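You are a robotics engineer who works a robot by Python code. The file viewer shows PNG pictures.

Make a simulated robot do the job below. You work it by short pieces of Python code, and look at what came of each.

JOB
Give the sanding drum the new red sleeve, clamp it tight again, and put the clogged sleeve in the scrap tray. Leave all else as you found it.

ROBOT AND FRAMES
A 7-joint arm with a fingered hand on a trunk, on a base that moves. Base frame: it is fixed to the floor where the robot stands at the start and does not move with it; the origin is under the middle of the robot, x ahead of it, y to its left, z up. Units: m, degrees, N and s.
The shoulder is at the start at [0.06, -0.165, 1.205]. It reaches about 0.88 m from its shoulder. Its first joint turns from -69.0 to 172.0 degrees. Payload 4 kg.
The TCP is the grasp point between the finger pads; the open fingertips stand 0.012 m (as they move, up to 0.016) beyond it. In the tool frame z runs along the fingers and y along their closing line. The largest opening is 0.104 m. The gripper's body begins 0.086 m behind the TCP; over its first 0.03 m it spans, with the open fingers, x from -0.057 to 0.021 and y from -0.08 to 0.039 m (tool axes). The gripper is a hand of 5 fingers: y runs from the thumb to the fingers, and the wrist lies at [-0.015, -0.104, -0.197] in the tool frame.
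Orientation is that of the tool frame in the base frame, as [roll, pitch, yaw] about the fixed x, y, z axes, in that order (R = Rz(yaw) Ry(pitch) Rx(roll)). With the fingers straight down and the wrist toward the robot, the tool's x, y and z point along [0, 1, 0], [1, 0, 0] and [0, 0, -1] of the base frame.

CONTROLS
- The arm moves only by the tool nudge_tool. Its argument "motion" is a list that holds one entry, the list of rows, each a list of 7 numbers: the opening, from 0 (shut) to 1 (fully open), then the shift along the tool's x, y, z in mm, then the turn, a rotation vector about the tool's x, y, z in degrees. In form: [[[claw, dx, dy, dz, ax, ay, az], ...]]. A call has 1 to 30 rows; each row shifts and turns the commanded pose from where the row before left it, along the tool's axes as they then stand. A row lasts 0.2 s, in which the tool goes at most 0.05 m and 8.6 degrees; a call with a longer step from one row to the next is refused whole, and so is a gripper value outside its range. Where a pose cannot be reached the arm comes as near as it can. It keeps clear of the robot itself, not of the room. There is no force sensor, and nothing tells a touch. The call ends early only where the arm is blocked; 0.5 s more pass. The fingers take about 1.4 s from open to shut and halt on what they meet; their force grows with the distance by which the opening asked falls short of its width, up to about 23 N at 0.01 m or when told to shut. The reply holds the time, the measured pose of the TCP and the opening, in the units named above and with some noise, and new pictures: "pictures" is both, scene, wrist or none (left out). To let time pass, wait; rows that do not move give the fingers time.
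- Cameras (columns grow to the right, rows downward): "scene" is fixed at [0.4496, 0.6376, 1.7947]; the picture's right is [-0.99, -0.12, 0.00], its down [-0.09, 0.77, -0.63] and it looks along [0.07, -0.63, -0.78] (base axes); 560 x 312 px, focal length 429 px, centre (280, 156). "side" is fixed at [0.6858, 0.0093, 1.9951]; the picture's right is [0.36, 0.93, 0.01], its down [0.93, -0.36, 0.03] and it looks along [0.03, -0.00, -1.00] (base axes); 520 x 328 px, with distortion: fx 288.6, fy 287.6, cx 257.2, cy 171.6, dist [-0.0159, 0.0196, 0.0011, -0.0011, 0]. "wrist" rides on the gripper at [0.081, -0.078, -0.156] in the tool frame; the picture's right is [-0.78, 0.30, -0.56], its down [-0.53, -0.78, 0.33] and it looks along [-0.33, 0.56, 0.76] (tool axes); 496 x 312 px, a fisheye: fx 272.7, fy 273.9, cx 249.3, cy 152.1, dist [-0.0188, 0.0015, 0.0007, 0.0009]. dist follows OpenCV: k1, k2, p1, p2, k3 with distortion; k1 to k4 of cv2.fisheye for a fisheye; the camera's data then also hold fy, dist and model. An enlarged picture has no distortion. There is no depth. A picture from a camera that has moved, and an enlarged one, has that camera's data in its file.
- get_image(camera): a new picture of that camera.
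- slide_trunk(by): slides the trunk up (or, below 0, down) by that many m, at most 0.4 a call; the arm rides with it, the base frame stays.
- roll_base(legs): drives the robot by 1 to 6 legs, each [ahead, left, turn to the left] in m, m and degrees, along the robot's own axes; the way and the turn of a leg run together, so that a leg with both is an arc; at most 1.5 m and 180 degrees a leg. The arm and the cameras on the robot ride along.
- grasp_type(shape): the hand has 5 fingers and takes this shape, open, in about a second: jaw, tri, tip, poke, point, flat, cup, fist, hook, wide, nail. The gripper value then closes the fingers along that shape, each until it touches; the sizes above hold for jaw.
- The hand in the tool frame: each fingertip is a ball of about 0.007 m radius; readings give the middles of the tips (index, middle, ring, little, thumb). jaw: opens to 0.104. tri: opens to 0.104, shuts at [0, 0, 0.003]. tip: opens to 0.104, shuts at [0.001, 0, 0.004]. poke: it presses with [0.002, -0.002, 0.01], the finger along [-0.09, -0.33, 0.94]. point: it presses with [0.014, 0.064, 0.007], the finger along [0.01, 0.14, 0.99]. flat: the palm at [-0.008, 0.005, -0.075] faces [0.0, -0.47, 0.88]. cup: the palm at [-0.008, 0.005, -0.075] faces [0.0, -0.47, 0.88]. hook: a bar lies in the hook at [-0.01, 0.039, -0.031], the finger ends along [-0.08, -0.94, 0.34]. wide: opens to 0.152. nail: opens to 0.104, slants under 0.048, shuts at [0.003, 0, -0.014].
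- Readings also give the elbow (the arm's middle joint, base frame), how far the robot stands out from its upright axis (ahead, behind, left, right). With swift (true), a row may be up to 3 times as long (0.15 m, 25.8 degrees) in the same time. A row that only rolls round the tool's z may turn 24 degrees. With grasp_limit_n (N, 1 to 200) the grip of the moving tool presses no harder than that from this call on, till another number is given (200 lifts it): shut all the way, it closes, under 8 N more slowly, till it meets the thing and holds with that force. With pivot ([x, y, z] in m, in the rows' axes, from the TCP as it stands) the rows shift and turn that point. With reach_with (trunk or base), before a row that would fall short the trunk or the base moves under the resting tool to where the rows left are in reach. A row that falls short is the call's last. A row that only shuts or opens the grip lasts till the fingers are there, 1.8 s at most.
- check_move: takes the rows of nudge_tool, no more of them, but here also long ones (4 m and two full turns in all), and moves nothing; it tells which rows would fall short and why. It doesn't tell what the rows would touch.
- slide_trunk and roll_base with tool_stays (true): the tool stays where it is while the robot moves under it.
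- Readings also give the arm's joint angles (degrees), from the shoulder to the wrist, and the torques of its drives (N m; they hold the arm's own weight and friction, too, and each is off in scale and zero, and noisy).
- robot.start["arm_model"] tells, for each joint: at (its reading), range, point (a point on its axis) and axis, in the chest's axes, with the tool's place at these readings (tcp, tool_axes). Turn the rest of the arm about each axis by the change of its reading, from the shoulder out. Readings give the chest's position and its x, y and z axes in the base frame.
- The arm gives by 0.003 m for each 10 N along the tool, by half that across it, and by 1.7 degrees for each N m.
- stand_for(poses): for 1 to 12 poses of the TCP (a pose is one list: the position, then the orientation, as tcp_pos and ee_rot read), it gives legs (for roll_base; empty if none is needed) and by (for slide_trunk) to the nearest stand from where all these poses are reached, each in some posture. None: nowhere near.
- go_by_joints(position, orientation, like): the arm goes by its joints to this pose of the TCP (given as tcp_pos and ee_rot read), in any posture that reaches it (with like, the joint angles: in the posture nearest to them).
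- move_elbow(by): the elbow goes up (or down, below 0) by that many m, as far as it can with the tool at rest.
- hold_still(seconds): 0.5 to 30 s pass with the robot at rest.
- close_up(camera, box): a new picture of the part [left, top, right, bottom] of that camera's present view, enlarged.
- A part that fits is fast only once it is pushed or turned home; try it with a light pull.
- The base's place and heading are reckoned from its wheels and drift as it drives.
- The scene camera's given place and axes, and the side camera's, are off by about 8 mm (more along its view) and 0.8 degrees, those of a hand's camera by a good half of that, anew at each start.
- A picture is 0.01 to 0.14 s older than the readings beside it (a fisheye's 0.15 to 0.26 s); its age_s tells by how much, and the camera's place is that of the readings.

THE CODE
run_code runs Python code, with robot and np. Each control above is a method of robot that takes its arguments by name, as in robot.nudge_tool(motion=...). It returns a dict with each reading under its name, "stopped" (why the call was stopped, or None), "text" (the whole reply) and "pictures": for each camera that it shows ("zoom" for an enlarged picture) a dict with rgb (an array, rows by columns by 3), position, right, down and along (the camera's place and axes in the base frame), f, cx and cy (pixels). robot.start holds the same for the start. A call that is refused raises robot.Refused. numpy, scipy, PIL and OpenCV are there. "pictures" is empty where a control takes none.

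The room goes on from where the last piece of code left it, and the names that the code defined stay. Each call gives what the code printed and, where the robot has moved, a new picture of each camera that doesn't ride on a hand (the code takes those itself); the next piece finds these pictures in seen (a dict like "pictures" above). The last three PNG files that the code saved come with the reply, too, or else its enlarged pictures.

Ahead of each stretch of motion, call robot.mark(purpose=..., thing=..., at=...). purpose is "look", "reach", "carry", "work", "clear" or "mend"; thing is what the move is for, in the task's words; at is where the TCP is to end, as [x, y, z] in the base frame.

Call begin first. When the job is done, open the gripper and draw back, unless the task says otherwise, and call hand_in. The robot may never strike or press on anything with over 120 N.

Request:
begin()

```text
The code runs in /workdir/runs/start0.
time: 0.0
tcp_pos: [0.1977, 0.2423, 1.2508]
ee_rot: [-179.9, -0.1, 90.1]
grip_width: 0.1035
shape: jaw
fingertips: [[0.006, 0.0578, 0.0029], [-0.0112, 0.0593, 0.0039], [-0.0276, 0.059, -0.0002], [-0.0429, 0.0567, -0.0183], [0.0001, -0.0584, 0.0018]]
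joint angles: [135.4, -19.1, -64.3, 98.4, 101.9, -111.0, 121.5]
joint torques: [10.36, 6.3, 4.57, -5.62, -0.94, -0.3, -0.07]
elbow: [0.271, -0.036, 1.4343]
trunk travel left (down, up): [-0.7, 0.21]
robot x, y, heading: [-0.0002, 0.0034, 0.1]
stands out: [0.358, 0.24, 0.278, 0.24]
chest position: [0.0016, 0.0007, 1.2053]
chest axes: [[1.0, 0.0, -0.0013], [0.0, 1.0, -0.0003], [0.0013, 0.0003, 1.0]]
at 0 s; pictures: scene, side
```

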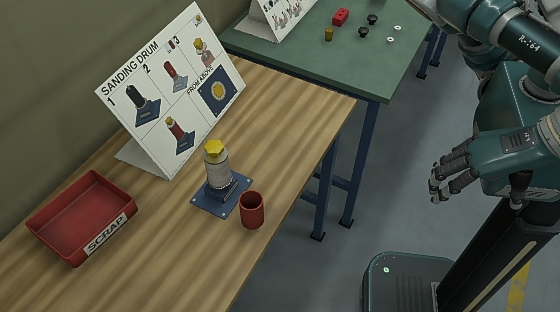

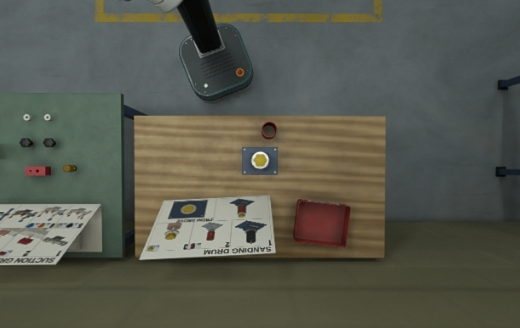

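```python
import numpy as np, cv2
from PIL import Image
print(robot.start.keys())
print(robot.start['arm_model'])
def save(p,name):
    Image.fromarray(p['rgb']).save(name)
z1=robot.close_up(camera='scene',box=[90,0,250,180])['pictures']['zoom']
z2=robot.close_up(camera='scene',box=[180,130,280,235])['pictures']['zoom']
z3=robot.close_up(camera='side',box=[230,110,300,185])['pictures']['zoom']
for z in (z1,z2,z3): print({k:(v if k!='rgb' else v.shape) for k,v in z.items()})
save(z1,'a.png');save(z2,'b.png');save(z3,'c.png')
```

```text
dict_keys(['stopped', 'text', 'time', 'tcp_pos', 'ee_rot', 'grip_width', 'shape', 'fingertips', 'joint angles', 'joint torques', 'elbow', 'trunk travel left (down, up)', 'robot x, y, heading', 'stands out', 'chest position', 'chest axes', 'pictures', 'arm_model'])
{'at': [135.44, -19.15, -64.31, 98.38, 101.9, -111.04, 121.54], 'range': [[-66.0, 170.0], [-23.0, 147.0], [-147.0, 147.0], [2.0, 144.0], [-164.0, 164.0], [-115.0, 115.0], [-172.0, 172.0]], 'point': [[0.0584, -0.0953, 0.0], [0.0584, -0.1653, -0.0001], [0.1259, -0.1319, 0.0687], [0.2731, -0.0368, 0.231], [0.2225, 0.0535, 0.244], [0.0904, 0.2264, 0.2426], [0.1235, 0.2265, 0.1988]], 'axis': [[0.0, -1.0, -0.0003], [0.7135, 0.0002, -0.7007], [0.6619, 0.3279, 0.6741], [-0.5433, -0.4097, 0.7327], [-0.6074, 0.7944, -0.0061], [0.6792, 0.5232, 0.5147], [0.6027, 0.0027, -0.798]], 'slides': [False, False, False, False, False, False, False], 'tcp': [0.195, 0.2419, 0.0455], 'tool_axes': [[-0.0017, 1.0, 0.002], [1.0, 0.0017, 0.0011], [0.0011, 0.002, -1.0]]}
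{'position': array([0.4496, 0.6376, 1.7947]), 'right': array([-0.9932, -0.1167,  0.    ]), 'down': array([-0.0906,  0.771 , -0.6303]), 'along': array([ 0.0736, -0.626 , -0.7763]), 'f': 742.9, 'cx': 470.7, 'cy': 270.4, 'age_s': 0.114, 'rgb': (312, 560, 3)}
{'position': array([0.4496, 0.6376, 1.7947]), 'right': array([-0.9932, -0.1167,  0.    ]), 'down': array([-0.0906,  0.771 , -0.6303]), 'along': array([ 0.0736, -0.626 , -0.7763]), 'f': 1273.6, 'cx': 428.6, 'cy': 77.3, 'age_s': 0.114, 'rgb': (312, 560, 3)}
{'position': array([0.6858, 0.0093, 1.9951]), 'right': array([0.3641, 0.9313, 0.0064]), 'down': array([ 0.9309, -0.3641,  0.0289]), 'along': array([ 0.0293, -0.0046, -0.9996]), 'f': 1253.0, 'cx': 225.8, 'cy': 268.8, 'age_s': 0.115, 'rgb': (327, 520, 3)}
at 0 s; pictures: a.png, b.png, c.png
```

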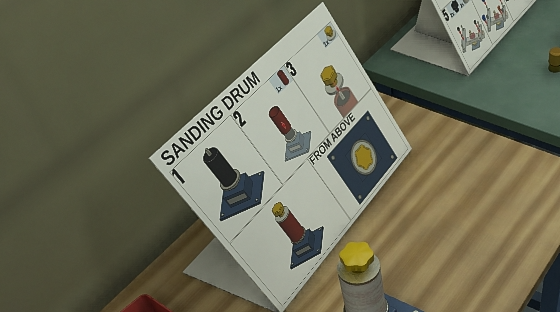

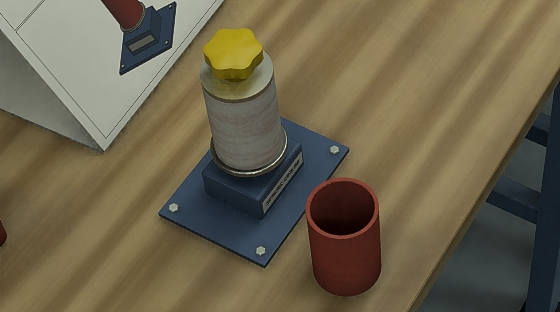

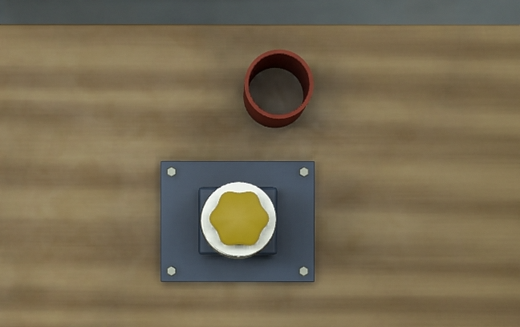

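```python
def zoom(cam,box,name=None,up=2):
    z=robot.close_up(camera=cam,box=box)['pictures']['zoom']
    if name:
        Image.fromarray(cv2.resize(z['rgb'],None,fx=up,fy=up,interpolation=cv2.INTER_CUBIC)).save(name)
    return z
z=zoom('scene',[155,15,245,85],'a.png')
z=zoom('scene',[115,70,245,160],'b.png')
z=zoom('side',[140,190,280,265]); Image.fromarray(cv2.resize(z['rgb'][::-1,::-1],None,fx=2.5,fy=2.5,interpolation=cv2.INTER_CUBIC)).save('c.png')
```

```text
at 0 s; pictures: a.png, b.png, c.png
```

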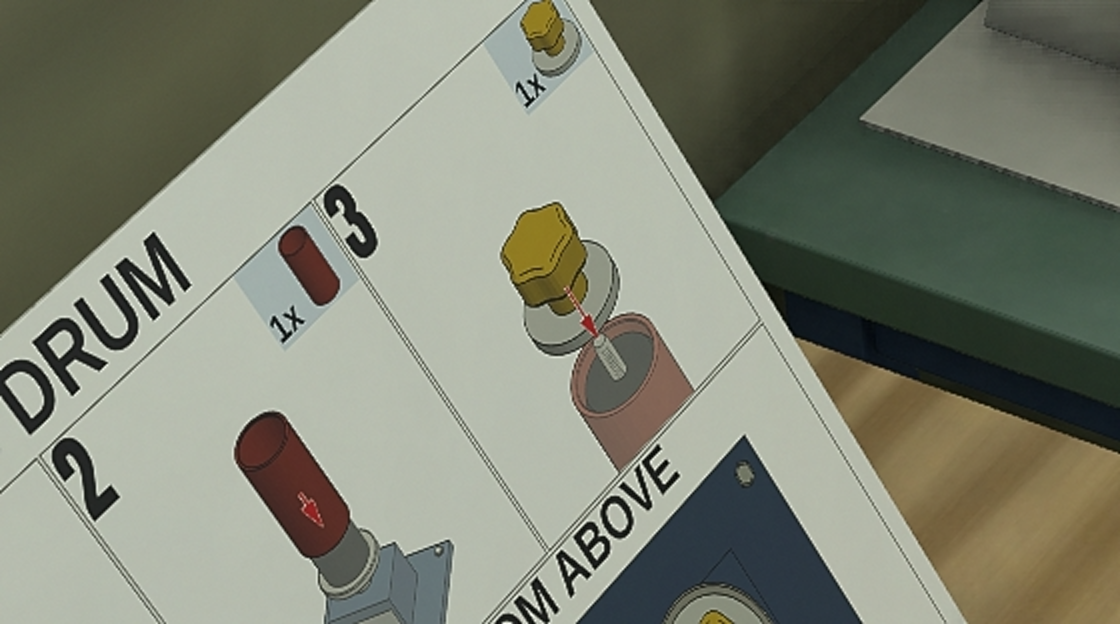

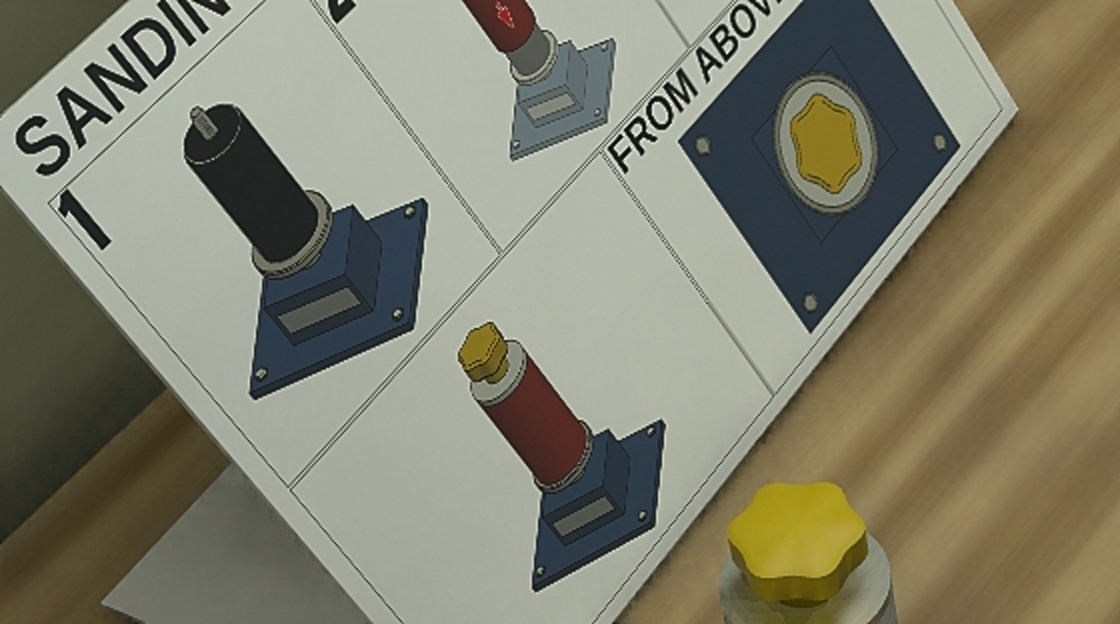

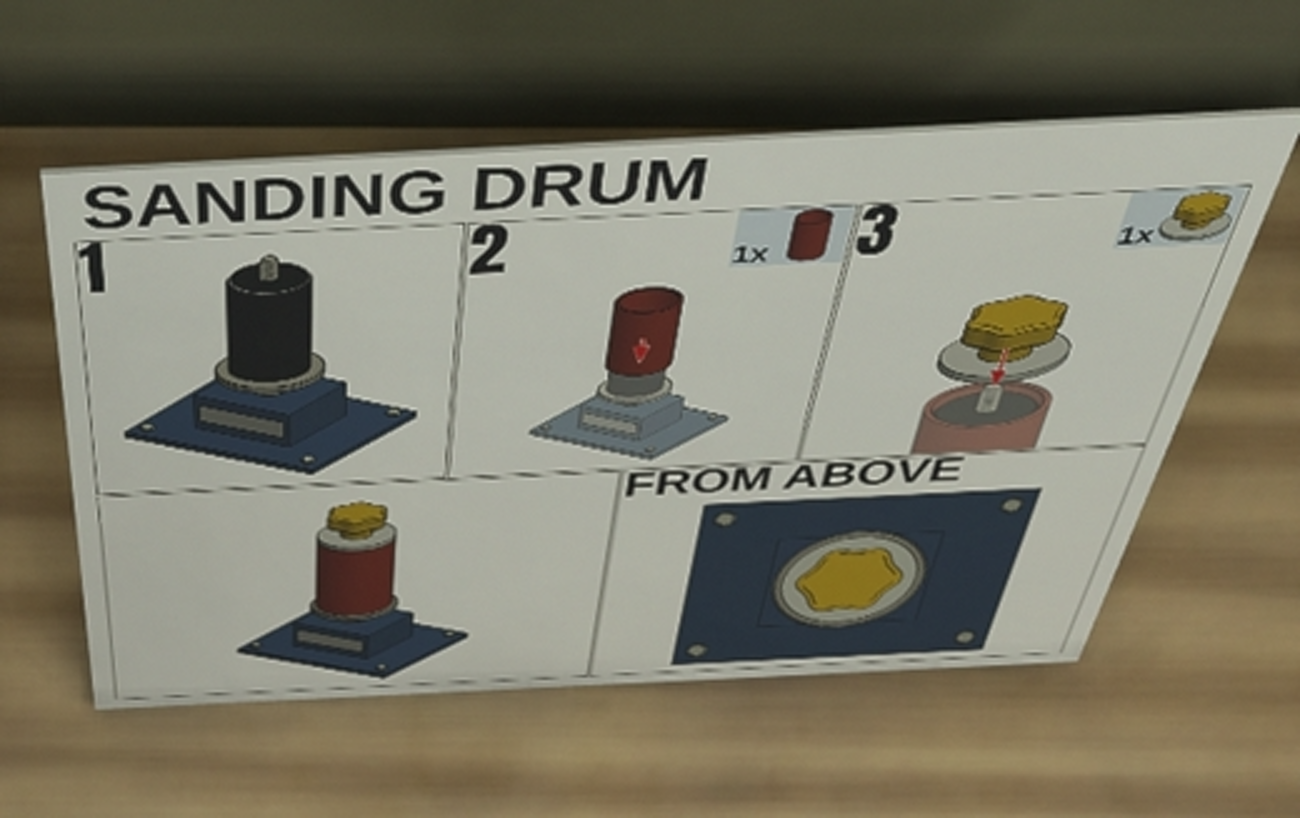

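```python
zs=zoom('scene',[175,130,275,186],'a.png')
zs2=zoom('scene',[180,175,280,231],'b.png')
zt=zoom('side',[220,118,307,173],'c.png')
for z in (zs,zs2,zt): print({k:(v if k!='rgb' else v.shape) for k,v in z.items()})
```

```text
{'position': array([0.4496, 0.6376, 1.7947]), 'right': array([-0.9932, -0.1167,  0.    ]), 'down': array([-0.0906,  0.771 , -0.6303]), 'along': array([ 0.0736, -0.626 , -0.7763]), 'f': 2388.0, 'cx': 586.4, 'cy': 144.9, 'age_s': 0.114, 'rgb': (312, 560, 3)}
{'position': array([0.4496, 0.6376, 1.7947]), 'right': array([-0.9932, -0.1167,  0.    ]), 'down': array([-0.0906,  0.771 , -0.6303]), 'along': array([ 0.0736, -0.626 , -0.7763]), 'f': 2388.0, 'cx': 558.6, 'cy': -105.9, 'age_s': 0.114, 'rgb': (312, 560, 3)}
{'position': array([0.6858, 0.0093, 1.9951]), 'right': array([0.3641, 0.9313, 0.0064]), 'down': array([ 0.9309, -0.3641,  0.0289]), 'along': array([ 0.0293, -0.0046, -0.9996]), 'f': 1709.3, 'cx': 222.3, 'cy': 319.2, 'age_s': 0.115, 'rgb': (327, 520, 3)}
at 0 s; pictures: a.png, b.png, c.png
```

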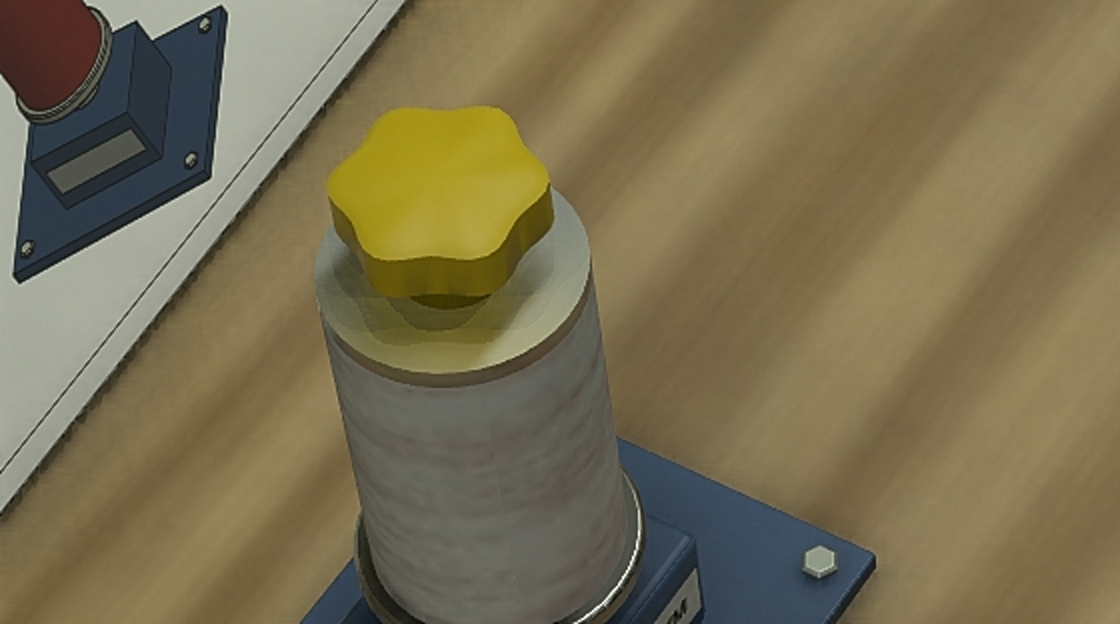

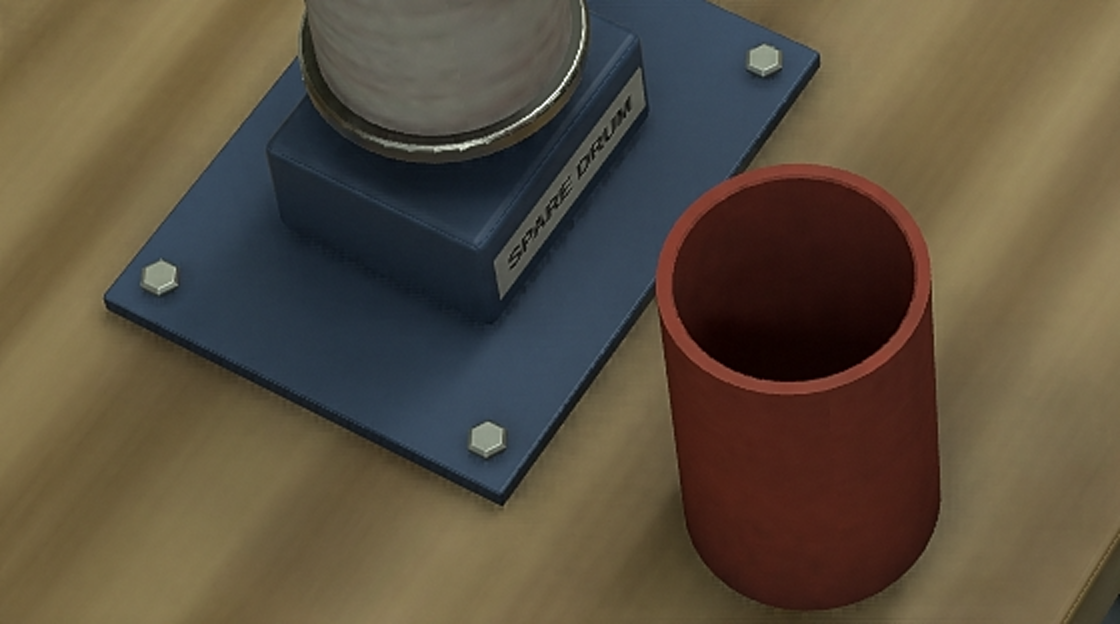

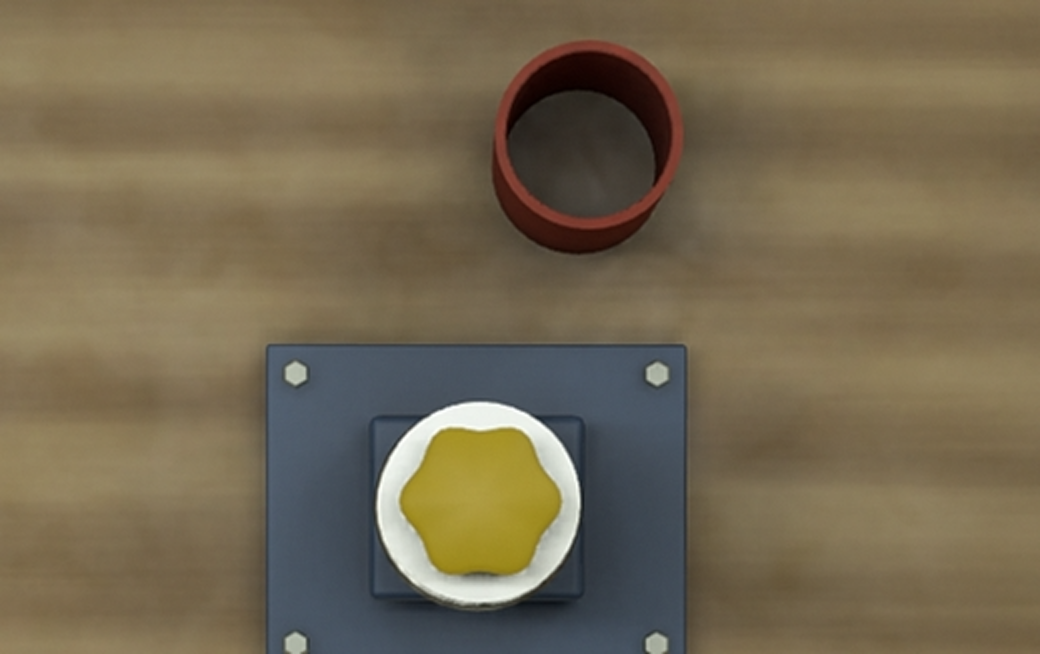

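```python
def ray(p,u,v,up=1):
    u=(u+0.5)/up-0.5; v=(v+0.5)/up-0.5
    d=np.array(p['along'])+np.array(p['right'])*(u-p['cx'])/p['f']+np.array(p['down'])*(v-p['cy'])/p.get('fy',p['f'])
    return np.array(p['position']),d/np.linalg.norm(d)
def tri(*rs):
    A=np.zeros((3,3));b=np.zeros(3)
    for o,d in rs:
        M=np.eye(3)-np.outer(d,d);A+=M;b+=M@o
    x=np.linalg.solve(A,b)
    return x,[float(np.linalg.norm(np.cross(x-o,d))) for o,d in rs]
def onz(r,z):
    o,d=r; return o+d*(z-o[2])/d[2]
def proj(p,X,up=1):
    d=np.array(X)-np.array(p['position'])
    w=d@np.array(p['along'])
    u=p['cx']+p['f']*(d@np.array(p['right']))/w; v=p['cy']+p.get('fy',p['f'])*(d@np.array(p['down']))/w
    return np.array([(u+0.5)*up-0.5,(v+0.5)*up-0.5]).T
np.set_printoptions(precision=4,suppress=True)
for n,a,b in [('knob',ray(zs,440,184,2),ray(zt,481,501,2)),
 ('b1',ray(zs2,764,59,2),ray(zt,296,373,2)),('b2',ray(zs2,487,437,2),ray(zt,657,373,2)),('b3',ray(zs2,159,275,2),ray(zt,657,643,2)),
 ('washer',ray(zs,453,271,2),ray(zt,479,503,2)),
 ('sleevetop',ray(zs2,794,279,2),ray(zt,590,134,2)),
 ('sleevebot',ray(zs2,813,501,2),ray(zt,580,166,2)),
 ('corner',ray(zs2,503,495,2),ray(zt,686,346,2))]:
    print(n,*tri(a,b))
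w=robot.get_image(camera='wrist')['pictures']['wrist']; save(w,'a.png'); print({k:(v if k!='rgb' else v.shape) for k,v in w.items()})
```

```text
knob [0.6773 0.0266 1.0479] [0.004529811985855138, 0.00452981198585525]
b1 [ 0.6152 -0.0112  0.874 ] [0.004868167932384417, 0.004868167932384507]
b2 [0.6589 0.099  0.8748] [0.00414826719661748, 0.004148267196617738]
b3 [0.7413 0.0668 0.8772] [0.004015701429611039, 0.004015701429611064]
washer [0.6778 0.0265 1.0196] [0.0042846438110023715, 0.004284643811002555]
sleevetop [0.5854 0.0999 0.9532] [0.004362091420441025, 0.00436209142044116]
sleevebot [0.5857 0.1009 0.8644] [0.0044152656996741865, 0.004415265699674329]
corner [0.6537 0.1112 0.871 ] [0.004583236624703898, 0.004583236624704058]
{'position': array([0.1197, 0.3242, 1.4046]), 'right': array([ 0.2966, -0.7772,  0.5549]), 'down': array([-0.7765, -0.5345, -0.3336]), 'along': array([ 0.5559, -0.332 , -0.7621]), 'f': 272.7, 'cx': 249.3, 'cy': 152.1, 'fy': 273.9, 'dist': array([-0.0188,  0.0015,  0.0007,  0.0009]), 'model': 'fisheye', 'age_s': 0.247, 'rgb': (312, 496, 3)}
at 0 s; pictures: a.png
```

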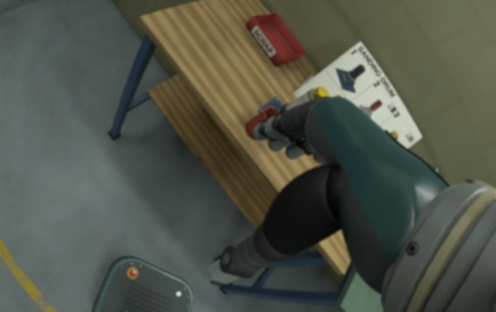

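```python
from scipy.spatial.transform import Rotation as Rot
S0=robot.start['pictures']['scene']; T0=robot.start['pictures']['side']
print({k:(v if k!='rgb' else v.shape) for k,v in T0.items()})
def rayd(p,u,v):
    if 'dist' not in p: return ray(p,u,v)
    K=np.array([[p['f'],0,p['cx']],[0,p['fy'],p['cy']],[0,0,1.]])
    pt=np.array([[[u,v]]],float)
    n=(cv2.fisheye.undistortPoints(pt,K,np.array(p['dist'],float)) if p.get('model')=='fisheye' else cv2.undistortPoints(pt,K,np.array(p['dist'],float)))[0,0]
    d=np.array(p['along'])+np.array(p['right'])*n[0]+np.array(p['down'])*n[1]
    return np.array(p['position']),d/np.linalg.norm(d)
for n,a,b in [('cardTL',(93,90),(275,252)),('cardTR',(196,1),(140,261)),('cardBR',(246,87),(163,200)),('cardBL',(170,180),(270,196)),
  ('tablecorner',(357,99),(135,116)),('tray1',(134,198),(297,199)),('tray2',(75,259),(350,206)),('tray3',(25,222),(346,246)),('tray4',(92,169),(293,240))]:
    print(n,*tri(rayd(S0,*a),rayd(T0,*b)))
print('edge',onz(rayd(T0,385,116),0.865),onz(rayd(T0,260,116),0.865))
print('base', [onz(rayd(T0,*a),0.25) for a in [(200,99),(252,80),(180,45),(237,27)]])
AM=robot.start['arm_model']
P0=np.array(AM['point']);A0=np.array(AM['axis']);A0/=np.linalg.norm(A0,axis=1)[:,None];Q0=np.array(AM['at']);RNG=np.array(AM['range'])
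TCP0=np.array(AM['tcp']);R0=np.array(AM['tool_axes']).T
def fk(q,full=False):
    R=np.eye(3);t=np.zeros(3);pts=[];axs=[]
    for i in range(7):
        pts.append(R@P0[i]+t);axs.append(R@A0[i])
        Ri=Rot.from_rotvec(A0[i]*np.radians(q[i]-Q0[i])).as_matrix()
        t=t+R@(P0[i]-Ri@P0[i]);R=R@Ri
    if full: return R@TCP0+t,R@R0,np.array(pts),np.array(axs)
    return R@TCP0+t,R@R0
def Rd(psi):  # fingers down; tool y (thumb->fingers) at heading psi
    c,s=np.cos(np.radians(psi)),np.sin(np.radians(psi))
    y=np.array([c,s,0]);z=np.array([0,0,-1.]);return np.column_stack([np.cross(y,z),y,z])
def rpy(R): return Rot.from_matrix(R).as_euler('xyz',degrees=True)
print(rpy(Rd(0)),fk(Q0))
z=zoom('scene',[10,155,160,280],'a.png');z=zoom('side',[280,185,365,255],'b.png');z=zoom('scene',[400,100,560,230],'c.png')
```

```text
{'position': array([0.6858, 0.0093, 1.9951]), 'right': array([0.3641, 0.9313, 0.0064]), 'down': array([ 0.9309, -0.3641,  0.0289]), 'along': array([ 0.0293, -0.0046, -0.9996]), 'f': 288.6, 'cx': 257.2, 'cy': 171.6, 'fy': 287.6, 'dist': array([-0.0159,  0.0196,  0.0011, -0.0011,  0.    ]), 'model': 'radial', 'age_s': 0.115, 'rgb': (328, 520, 3)}
cardTL [ 0.9548 -0.0334  1.1376] [0.0011552022794390744, 0.0011552022794387947]
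cardTR [ 0.824  -0.4257  1.1314] [0.01089448491453646, 0.010894484914536063]
cardBR [ 0.6841 -0.3826  0.8637] [0.0045253301136998205, 0.004525330113700009]
cardBL [0.8204 0.0139 0.8769] [0.005256309362311337, 0.005256309362311429]
tablecorner [ 0.3341 -0.362   0.8662] [0.009220461741308363, 0.009220461741308372]
tray1 [0.868  0.1058 0.9226] [0.0010665155882770628, 0.0010665155882768644]
tray2 [0.956  0.2773 0.9202] [0.009411289420825395, 0.009411289420825204]
tray3 [1.0914 0.2088 0.938 ] [0.0032482730972755356, 0.0032482730972756063]
tray4 [1.0041 0.0353 0.9255] [0.0009684675215118804, 0.0009684675215118722]
edge [0.6975 0.551  0.865 ] [0.5201 0.0936 0.865 ]
base [array([ 0.2039, -0.1591,  0.25  ]), array([0.2111, 0.1735, 0.25  ]), array([-0.1397, -0.1513,  0.25  ]), array([-0.1161,  0.2055,  0.25  ])]
[180.   0.  90.] (array([0.195 , 0.2419, 0.0455]), array([[-0.0017,  1.    ,  0.0011],
       [ 1.    ,  0.0017,  0.002 ],
       [ 0.002 ,  0.0011, -1.    ]]))
at 0 s; pictures: a.png, b.png, c.png
```

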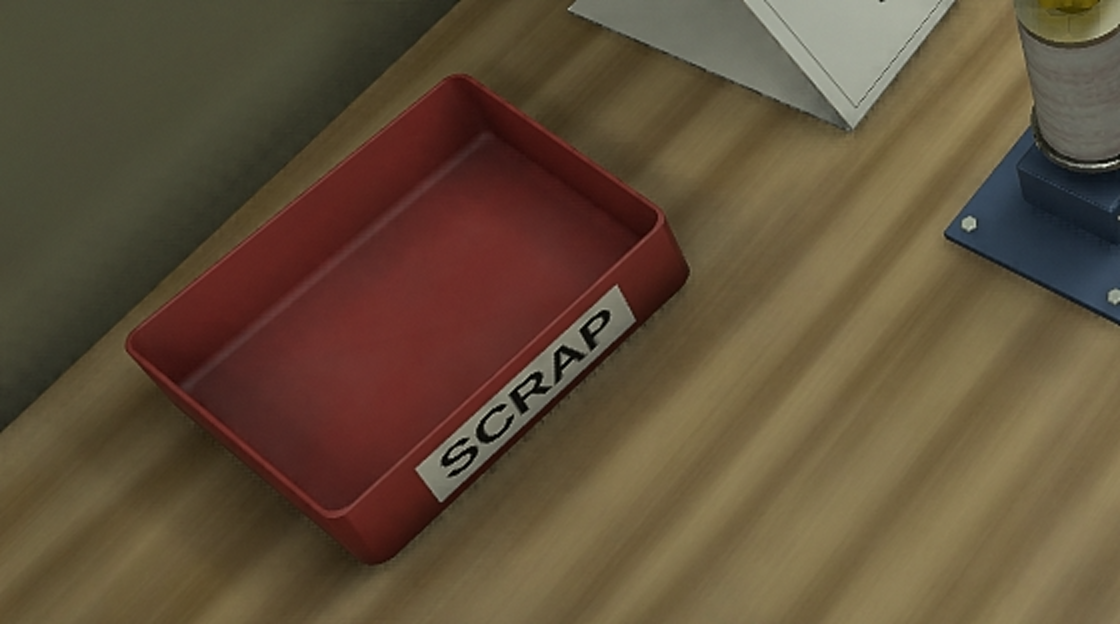

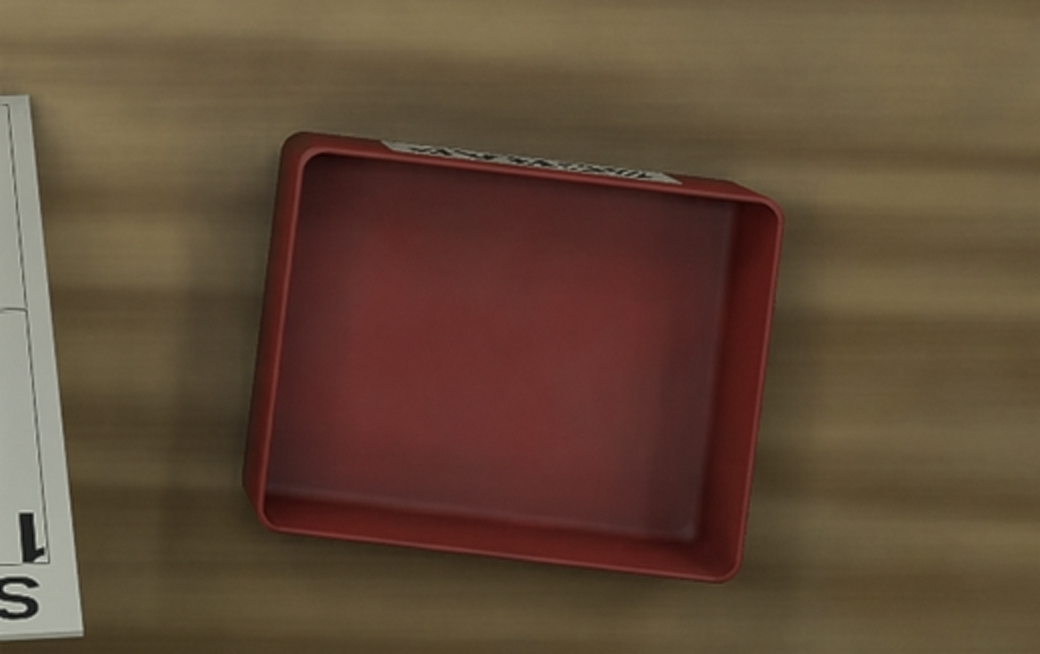

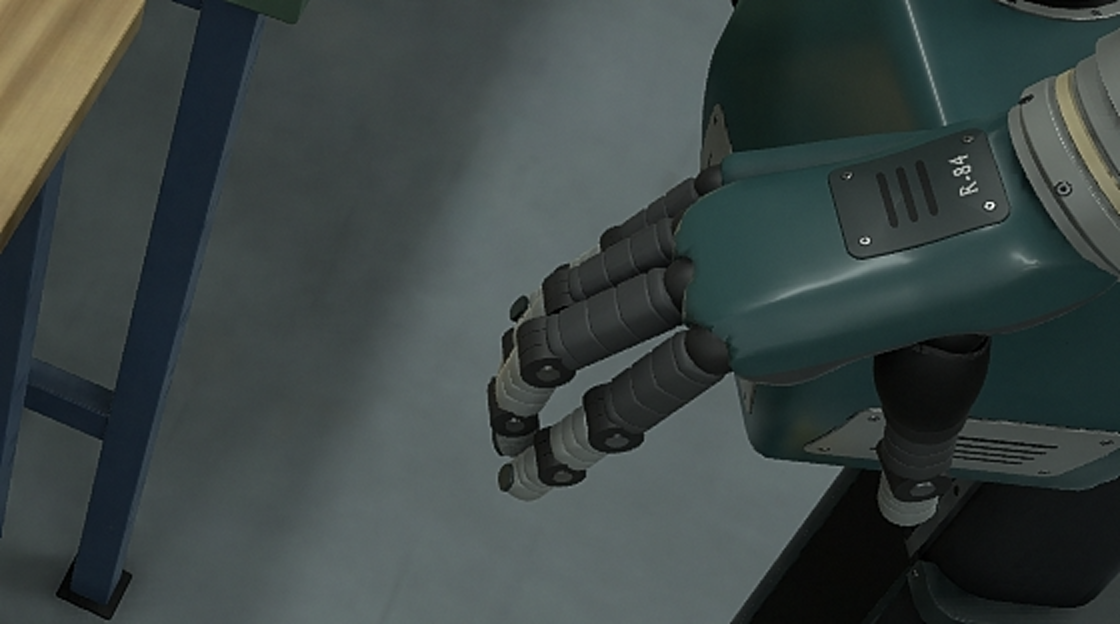

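```python
import time
def rodr(a,th):
    K=np.array([[0,-a[2],a[1]],[a[2],0,-a[0]],[-a[1],a[0],0]]);return np.eye(3)+np.sin(th)*K+(1-np.cos(th))*K@K
def fk(q,full=False):
    R=np.eye(3);t=np.zeros(3);pts=[];axs=[]
    for i in range(7):
        pts.append(R@P0[i]+t);axs.append(R@A0[i])
        Ri=rodr(A0[i],np.radians(q[i]-Q0[i]))
        t=t+R@(P0[i]-Ri@P0[i]);R=R@Ri
    if full: return R@TCP0+t,R@R0,np.array(pts),np.array(axs)
    return R@TCP0+t,R@R0
MID=RNG.mean(1);HALF=(RNG[:,1]-RNG[:,0])/2
def ik(p,R,q,it=40,center=0.3):
    q=np.array(q,float)
    for k in range(it):
        x,Rx,pts,ax=fk(q,True)
        e=np.r_[p-x,0.3*Rot.from_matrix(R@Rx.T).as_rotvec()]
        J=np.vstack([np.cross(ax,x-pts).T,0.3*ax.T])
        u=(q-MID)/HALF
        W=np.ones(7)
        for _ in range(2):
            Jw=J*W;Ji=(Jw.T@np.linalg.inv(Jw@Jw.T+1e-5*np.eye(6)))*W[:,None]
            dq=Ji@e+(np.eye(7)-Ji@J)@(-center*u**5*W)*(k<it-8)
            qn=q+np.degrees(dq)
            bad=(qn<RNG[:,0])|(qn>RNG[:,1])
            if not bad.any():break
            W[bad]=0.02
        m=np.abs(dq).max()
        if m>0.3:dq*=0.3/m
        q=np.clip(q+np.degrees(dq),RNG[:,0],RNG[:,1])
    x,Rx=fk(q)
    return q,np.linalg.norm(p-x)+0.3*np.linalg.norm(Rot.from_matrix(R@Rx.T).as_rotvec())
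def rng_psi(pc,q0=None,psi0=30):
    q=Q0.copy() if q0 is None else q0
    x0=fk(q)[0]
    for s in np.linspace(0,1,6)[1:]: q,e=ik(x0+(pc-x0)*s,Rd(psi0*s),q,it=16)
    if e>1e-3: return None
    out=[]
    for sg in(-1,1):
        qq=q.copy();ps=psi0
        while abs(ps-psi0)<300:
            q2,e=ik(pc,Rd(ps+sg*10),qq,it=16)
            if e>1e-3 or np.abs(q2-qq).max()>35:break
            qq=q2;ps+=sg*10
        out.append((ps,qq.round()))
    return out
t=time.time()
for dz in (-0.16,-0.26,-0.36):
  for (x,y) in [(0.45,0),(0.52,0),(0.45,-0.2),(0.52,-0.2),(0.58,-0.2),(0.45,-0.35)]:
    print(dz,x,y,rng_psi(np.array([x,y,dz])))
print(time.time()-t)
```

```text
-0.16 0.45 0 [(-120, array([ 136.,  -12., -146.,   87.,  152.,  -87.,  169.])), (240, array([ 108.,    9., -106.,   87.,  118., -114., -165.]))]
-0.16 0.52 0 [(-130, array([ 123.,  -11., -147.,   65.,  149.,  -99.,  171.])), (220, array([ 108.,    2., -116.,   62.,  126., -114., -167.]))]
-0.16 0.45 -0.2 [(-120, array([ 132.,   26., -142.,  104.,  119.,  -95.,  172.])), (220, array([ 111.,   39., -113.,   97.,  115., -115., -165.]))]
-0.16 0.52 -0.2 [(-140, array([ 125.,   18., -147.,   79.,  132.,  -98.,  172.])), (210, array([ 111.,   29., -120.,   75.,  119., -114., -171.]))]
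-0.16 0.58 -0.2 [(-150, array([ 114.,   14., -142.,   54.,  132., -109.,  171.])), (190, array([ 109.,   16., -135.,   46.,  136., -114., -172.]))]
-0.16 0.45 -0.35 [(-140, array([ 126.,   51., -136.,   95.,  106., -110.,  172.])), (190, array([ 120.,   52., -130.,   84.,  119., -114., -166.]))]
-0.26 0.45 0 [(-110, array([ 124.,  -14., -147.,   90.,  140.,  -76.,  170.])), (250, array([  98.,    7., -111.,   90.,  105., -107., -171.]))]
-0.26 0.52 0 [(-120, array([ 113.,  -11., -146.,   68.,  138.,  -89.,  170.])), (230, array([  93.,    3., -108.,   64.,  106., -112., -171.]))]
-0.26 0.45 -0.2 [(-100, array([ 103.,   39., -118.,  111.,   86., -105.,  170.])), (230, array([ 100.,   38., -114.,  100.,  101., -108., -171.]))]
-0.26 0.52 -0.2 [(-130, array([ 115.,   17., -147.,   82.,  122.,  -88.,  170.])), (210, array([  94.,   31., -109.,   75.,  106., -111., -168.]))]
-0.26 0.58 -0.2 [(-150, array([ 105.,   12., -147.,   53.,  134.,  -99.,  171.])), (190, array([  90.,   21., -106.,   45.,  110., -115., -166.]))]
-0.26 0.45 -0.35 [(-130, array([  99.,   57., -113.,   98.,   86., -110.,  169.])), (200, array([  96.,   56., -110.,   87.,  101., -112., -170.]))]
-0.36 0.45 0 [(-80, array([  83.,    9., -110.,   95.,   74., -106.,  170.])), (250, array([  86.,    5., -114.,   84.,   95., -102., -171.]))]
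-0.36 0.52 0 [(-100, array([  83.,    3., -110.,   71.,   83., -105.,  169.])), (220, array([  80.,    1., -105.,   53.,   99., -108., -167.]))]
-0.36 0.45 -0.2 [(-100, array([  77.,   40., -102.,  105.,   67., -110.,  168.])), (230, array([  87.,   36., -114.,   94.,   91., -101., -171.]))]
-0.36 0.52 -0.2 [(-120, array([  82.,   31., -106.,   80.,   81., -106.,  172.])), (210, array([  82.,   29., -106.,   68.,   97., -105., -170.]))]
-0.36 0.58 -0.2 [(-140, array([  81.,   19., -106.,   50.,   90., -107.,  171.])), (190, array([  76.,   17.,  -93.,   34.,   93., -112., -172.]))]
-0.36 0.45 -0.35 [(-130, array([  72.,   56.,  -93.,   93.,   72., -109.,  169.])), (200, array([  81.,   53., -105.,   81.,   94., -104., -172.]))]
8.654475212097168
at 0 s; pictures: none, as the robot has not moved
```

```python
def pose(r): return np.array(r['tcp_pos'],float),Rot.from_euler('xyz',r['ee_rot'],degrees=True).as_matrix()
def row(p0,R0_,p1,R1,g):
    return [float(g)]+list(map(float,R0_.T@(p1-p0)*1000))+list(map(float,Rot.from_matrix(R0_.T@R1).as_rotvec(degrees=True)))
def chk(p,R,wps):
    rows=[]
    for p1,R1 in wps:
        rows.append(row(p,R,np.array(p1),R1,1));p,R=np.array(p1),R1
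    return robot.check_move(motion=[rows])
p,R=pose(robot.start)
for dz in (0,0.1):
    K=np.array([0.677-0.19,0.027-0.19,1.05-dz])
    r=chk(p,R,[(K+[0,0,0.08],Rd(-21.4)),(K,Rd(-81.4))]+[(K,Rd(-81.4+30*i)) for i in range(1,11)]+[(K,Rd(218.6-30*i)) for i in range(1,11)])
    print(dz,r['text'])
    r=chk(p,R,[(K+[0,0,0.08],Rd(10)),([0.96-0.19,0.155-0.19,1.09-dz],Rd(10)),([0.96-0.19,0.155-0.19,0.94-dz],Rd(10))])
    print(dz,r['text'])
```

```text
0 every row is in reach
fingertips at the last pose, as now bent (base frame): [[0.501, -0.219, 1.047], [0.485, -0.223, 1.046], [0.468, -0.226, 1.05], [0.453, -0.226, 1.069], [0.478, -0.105, 1.048]]
0 every row is in reach
fingertips at the last pose, as now bent (base frame): [[0.826, -0.019, 0.937], [0.83, -0.036, 0.936], [0.833, -0.052, 0.94], [0.833, -0.067, 0.959], [0.712, -0.045, 0.938]]
0.1 every row is in reach
fingertips at the last pose, as now bent (base frame): [[0.501, -0.219, 0.947], [0.485, -0.223, 0.946], [0.468, -0.226, 0.95], [0.453, -0.226, 0.969], [0.478, -0.105, 0.948]]
0.1 every row is in reach
fingertips at the last pose, as now bent (base frame): [[0.826, -0.019, 0.837], [0.83, -0.036, 0.836], [0.833, -0.052, 0.84], [0.833, -0.068, 0.859], [0.712, -0.045, 0.838]]
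at 0 s; pictures: scene, side
```

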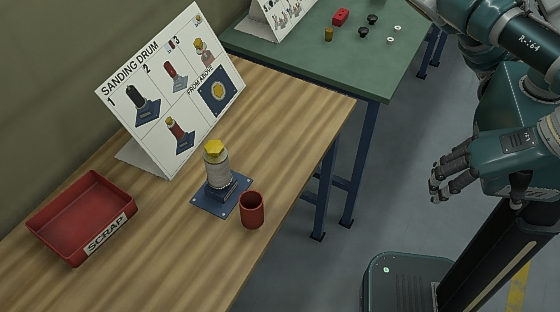

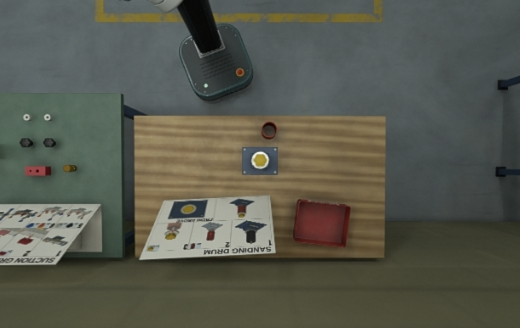

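```python
BS=[170,122,263,174]; BT=[217,133,304,187]
ref_s=zoom('scene',BS); ref_t=zoom('side',BT)
robot.mark(purpose='reach',thing='clamp knob of the sanding drum',at=[0.388,0.432,1.251])
r=robot.roll_base(legs=[[0.19,0.19,0]])
print(r['text'])
```

```text
time: 2.4
tcp_pos: [0.3864, 0.4356, 1.249]
ee_rot: [-179.8, -0.1, 90.2]
grip_width: 0.1035
shape: jaw
fingertips: [[0.006, 0.0578, 0.0029], [-0.0112, 0.0593, 0.0039], [-0.0276, 0.059, -0.0002], [-0.0429, 0.0567, -0.0183], [0.0001, -0.0584, 0.0018]]
joint angles: [135.3, -19.1, -64.4, 98.3, 101.9, -111.0, 121.4]
joint torques: [11.02, 5.98, 4.87, -5.52, -0.79, -0.37, -0.04]
elbow: [0.4651, 0.1574, 1.4329]
trunk travel left (down, up): [-0.7, 0.21]
robot x, y, heading: [0.1852, 0.1941, 0.0]
stands out: [0.359, 0.24, 0.279, 0.24]
chest position: [0.1899, 0.1934, 1.2049]
chest axes: [[1.0, 0.0026, -0.0016], [-0.0026, 1.0, -0.0005], [0.0016, 0.0005, 1.0]]
at 2 s; pictures: scene, side, 020_zoom.png, 021_zoom.png
```

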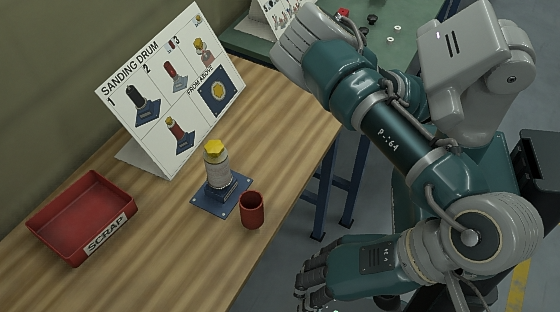

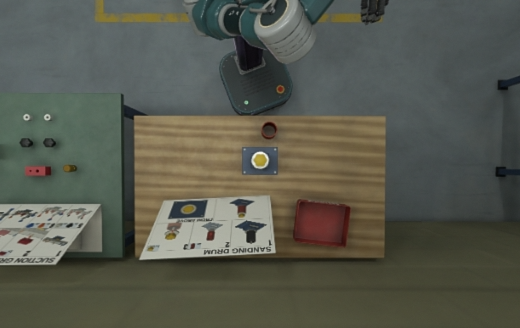

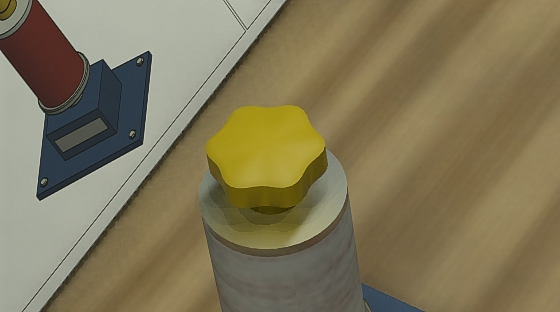

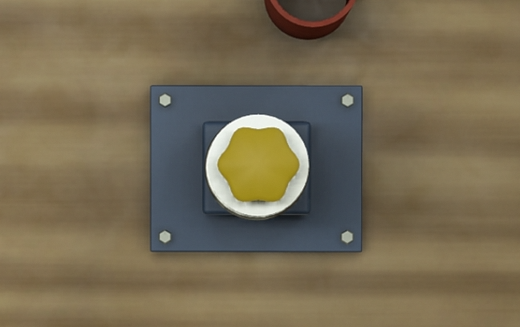

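```python
from scipy.spatial.transform import Slerp
ST={}
LOG=[]
def upd(r):
    ST['r']=r; ST['p'],ST['R']=pose(r)
def psi_of(R): return np.degrees(np.arctan2(R[1,1],R[0,1]))
def show(r):
    p,R=pose(r)
    print('t',r['time'],'stopped',r['stopped'],'p',p,'psi %.1f'%psi_of(R),'zaxis',R[:,2],'w',r['grip_width'])
    print('  tips',r['fingertips']); print('  q',r['joint angles'],'tau',r['joint torques'],'chest',r['chest position'])
def plan(p,R,g,wps,step=0.035,ang=8.0):
    rows=[]
    for w in wps:
        p1=np.array(w[0],float);R1=w[1];g1=w[2]
        st=w[3] if len(w)>3 else step
        rv=Rot.from_matrix(R.T@R1).as_rotvec()
        n=int(max(1,np.ceil(np.linalg.norm(p1-p)/st-1e-6),np.ceil(np.degrees(np.linalg.norm(rv))/ang-1e-6)))
        pa,Ra,ga,p0_,R0_=p,R,g,p,R
        for i in range(1,n+1):
            s=i/n;pb=p0_+(p1-p0_)*s;Rb=R0_@Rot.from_rotvec(rv*s).as_matrix()
            rows.append(row(pa,Ra,pb,Rb,g+(g1-g)*s));pa,Ra=pb,Rb
        p,R,g=p1,R1,g1
    return rows,p,R,g
def go(wps,step=0.035,ang=8.0,frm='cmd',quiet=False,**kw):
    p,R=(ST['cp'],ST['cR']) if frm=='cmd' else (ST['p'],ST['R'])
    rows,p1,R1,g1=plan(p,R,ST['g'],wps,step,ang)
    assert len(rows)<=30,len(rows)
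    r=robot.nudge_tool(motion=[rows],**kw)
    upd(r);ST['cp'],ST['cR'],ST['g']=p1,R1,g1
    LOG.append(r)
    if not quiet:
        show(r);print('  err mm',(ST['p']-p1)*1000,'deg',Rot.from_matrix(ST['R']@R1.T).as_rotvec(degrees=True),'rows',len(rows))
    return r
robot.mark(purpose='reach',thing='clamp knob of the sanding drum',at=[0.677,0.027,1.05])
r=robot.grasp_type(shape='tri');upd(r);show(r)
ST['cp'],ST['cR'],ST['g']=ST['p'].copy(),ST['R'].copy(),1.0
r=go([([0.615,0.115,1.15],Rd(-17),0.85)],step=0.04)
W1=robot.get_image(camera='wrist')['pictures']['wrist']
Image.fromarray(cv2.resize(W1['rgb'],None,fx=2,fy=2,interpolation=cv2.INTER_CUBIC)).save('a.png')
```

```text
t 3.2 stopped None p [0.3862 0.4357 1.2491] psi 0.2 zaxis [-0.0018  0.0017 -1.    ] w 0.102
  tips [[0.0079, 0.0583, 0.0032], [-0.0095, 0.0589, 0.0042], [-0.0264, -0.0073, -0.053], [-0.0364, -0.0083, -0.0556], [0.0001, -0.0584, 0.0018]]
  q [135.4, -19.2, -64.4, 98.3, 101.8, -111.0, 121.4] tau [10.39, 6.08, 4.57, -5.68, -0.91, -0.28, -0.09] chest [0.1897, 0.1934, 1.2049]
t 6.7 stopped None p [0.6108 0.114  1.1498] psi -17.0 zaxis [-0.007  -0.0051 -1.    ] w 0.0868
  tips [[0.008, 0.0502, 0.0041], [-0.0091, 0.0523, 0.0033], [-0.0257, -0.0066, -0.0561], [-0.0373, -0.0078, -0.0613], [0.0001, -0.052, 0.0032]]
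  q [126.7, 41.8, -98.3, 130.6, 85.5, -94.3, 102.7] tau [16.51, -1.45, 5.21, -4.91, -0.98, -0.18, -0.06] chest [0.19, 0.1884, 1.2061]
  err mm [-4.2 -1.  -0.2] deg [-0.2948  0.4038 -0.001 ] rows 11
at 7 s; pictures: scene, side, a.png
```

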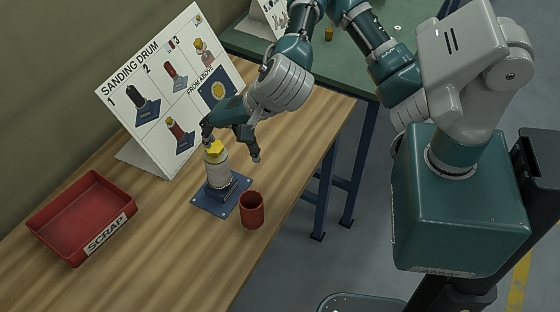

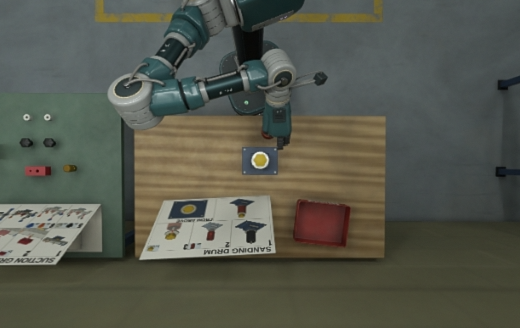

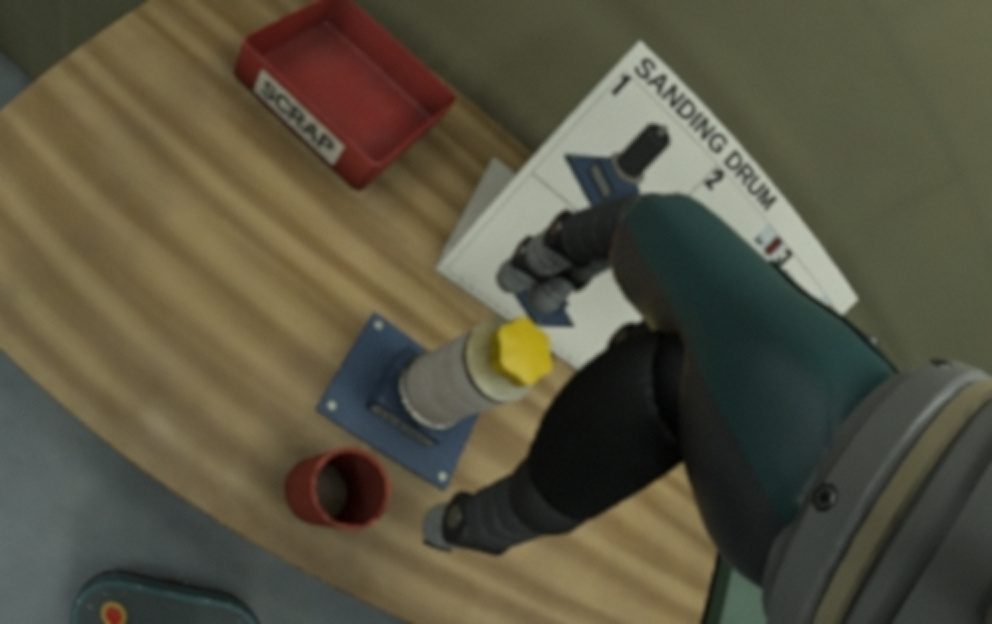

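```python
for i in range(3):
    g=robot.get_image(camera='wrist');print({k:v for k,v in g.items() if k not in('pictures',)})
def tipsW(r=None):
    r=r or ST['r'];p,R=pose(r);return p+np.array(r['fingertips'])@R.T
def mark_pts(z,pts,name,up=2,rad=None):
    im=cv2.resize(z['rgb'],None,fx=up,fy=up,interpolation=cv2.INTER_CUBIC).copy()
    for X in pts:
        u=proj(z,X,up);c=(int(round(u[0])),int(round(u[1])))
        cv2.drawMarker(im,c,(0,255,0),cv2.MARKER_CROSS,8,1)
        if rad:
            rr=rad*z['f']*up/((np.array(X)-z['position'])@z['along']);cv2.circle(im,c,int(rr),(0,255,255),1)
    Image.fromarray(im).save(name)
tp=tipsW()
c1_s=zoom('scene',[188,115,281,167]);mark_pts(c1_s,tp[[0,1,4]],'a.png',rad=0.007)
c1_w=zoom('wrist',[130,110,330,285]);mark_pts(c1_w,list(tp[[0,1,4]])+[[0.6773,0.0266,1.0479],[0.6152,-0.0112,0.874],[0.6589,0.099,0.8748],[0.7413,0.0668,0.8772],[0.5854,0.0999,0.9532]],'b.png',up=3,rad=0.007)
c1_t=zoom('side',[232,108,319,163]);mark_pts(c1_t,tp[[0,1,4]],'c.png',rad=0.007)
c1_r=ST['r']
```

```text
{'stopped': None, 'text': 'taken', 'taken': ''}
{'stopped': None, 'text': 'taken', 'taken': ''}
{'stopped': None, 'text': 'taken', 'taken': ''}
at 7 s; pictures: a.png, b.png, c.png
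```

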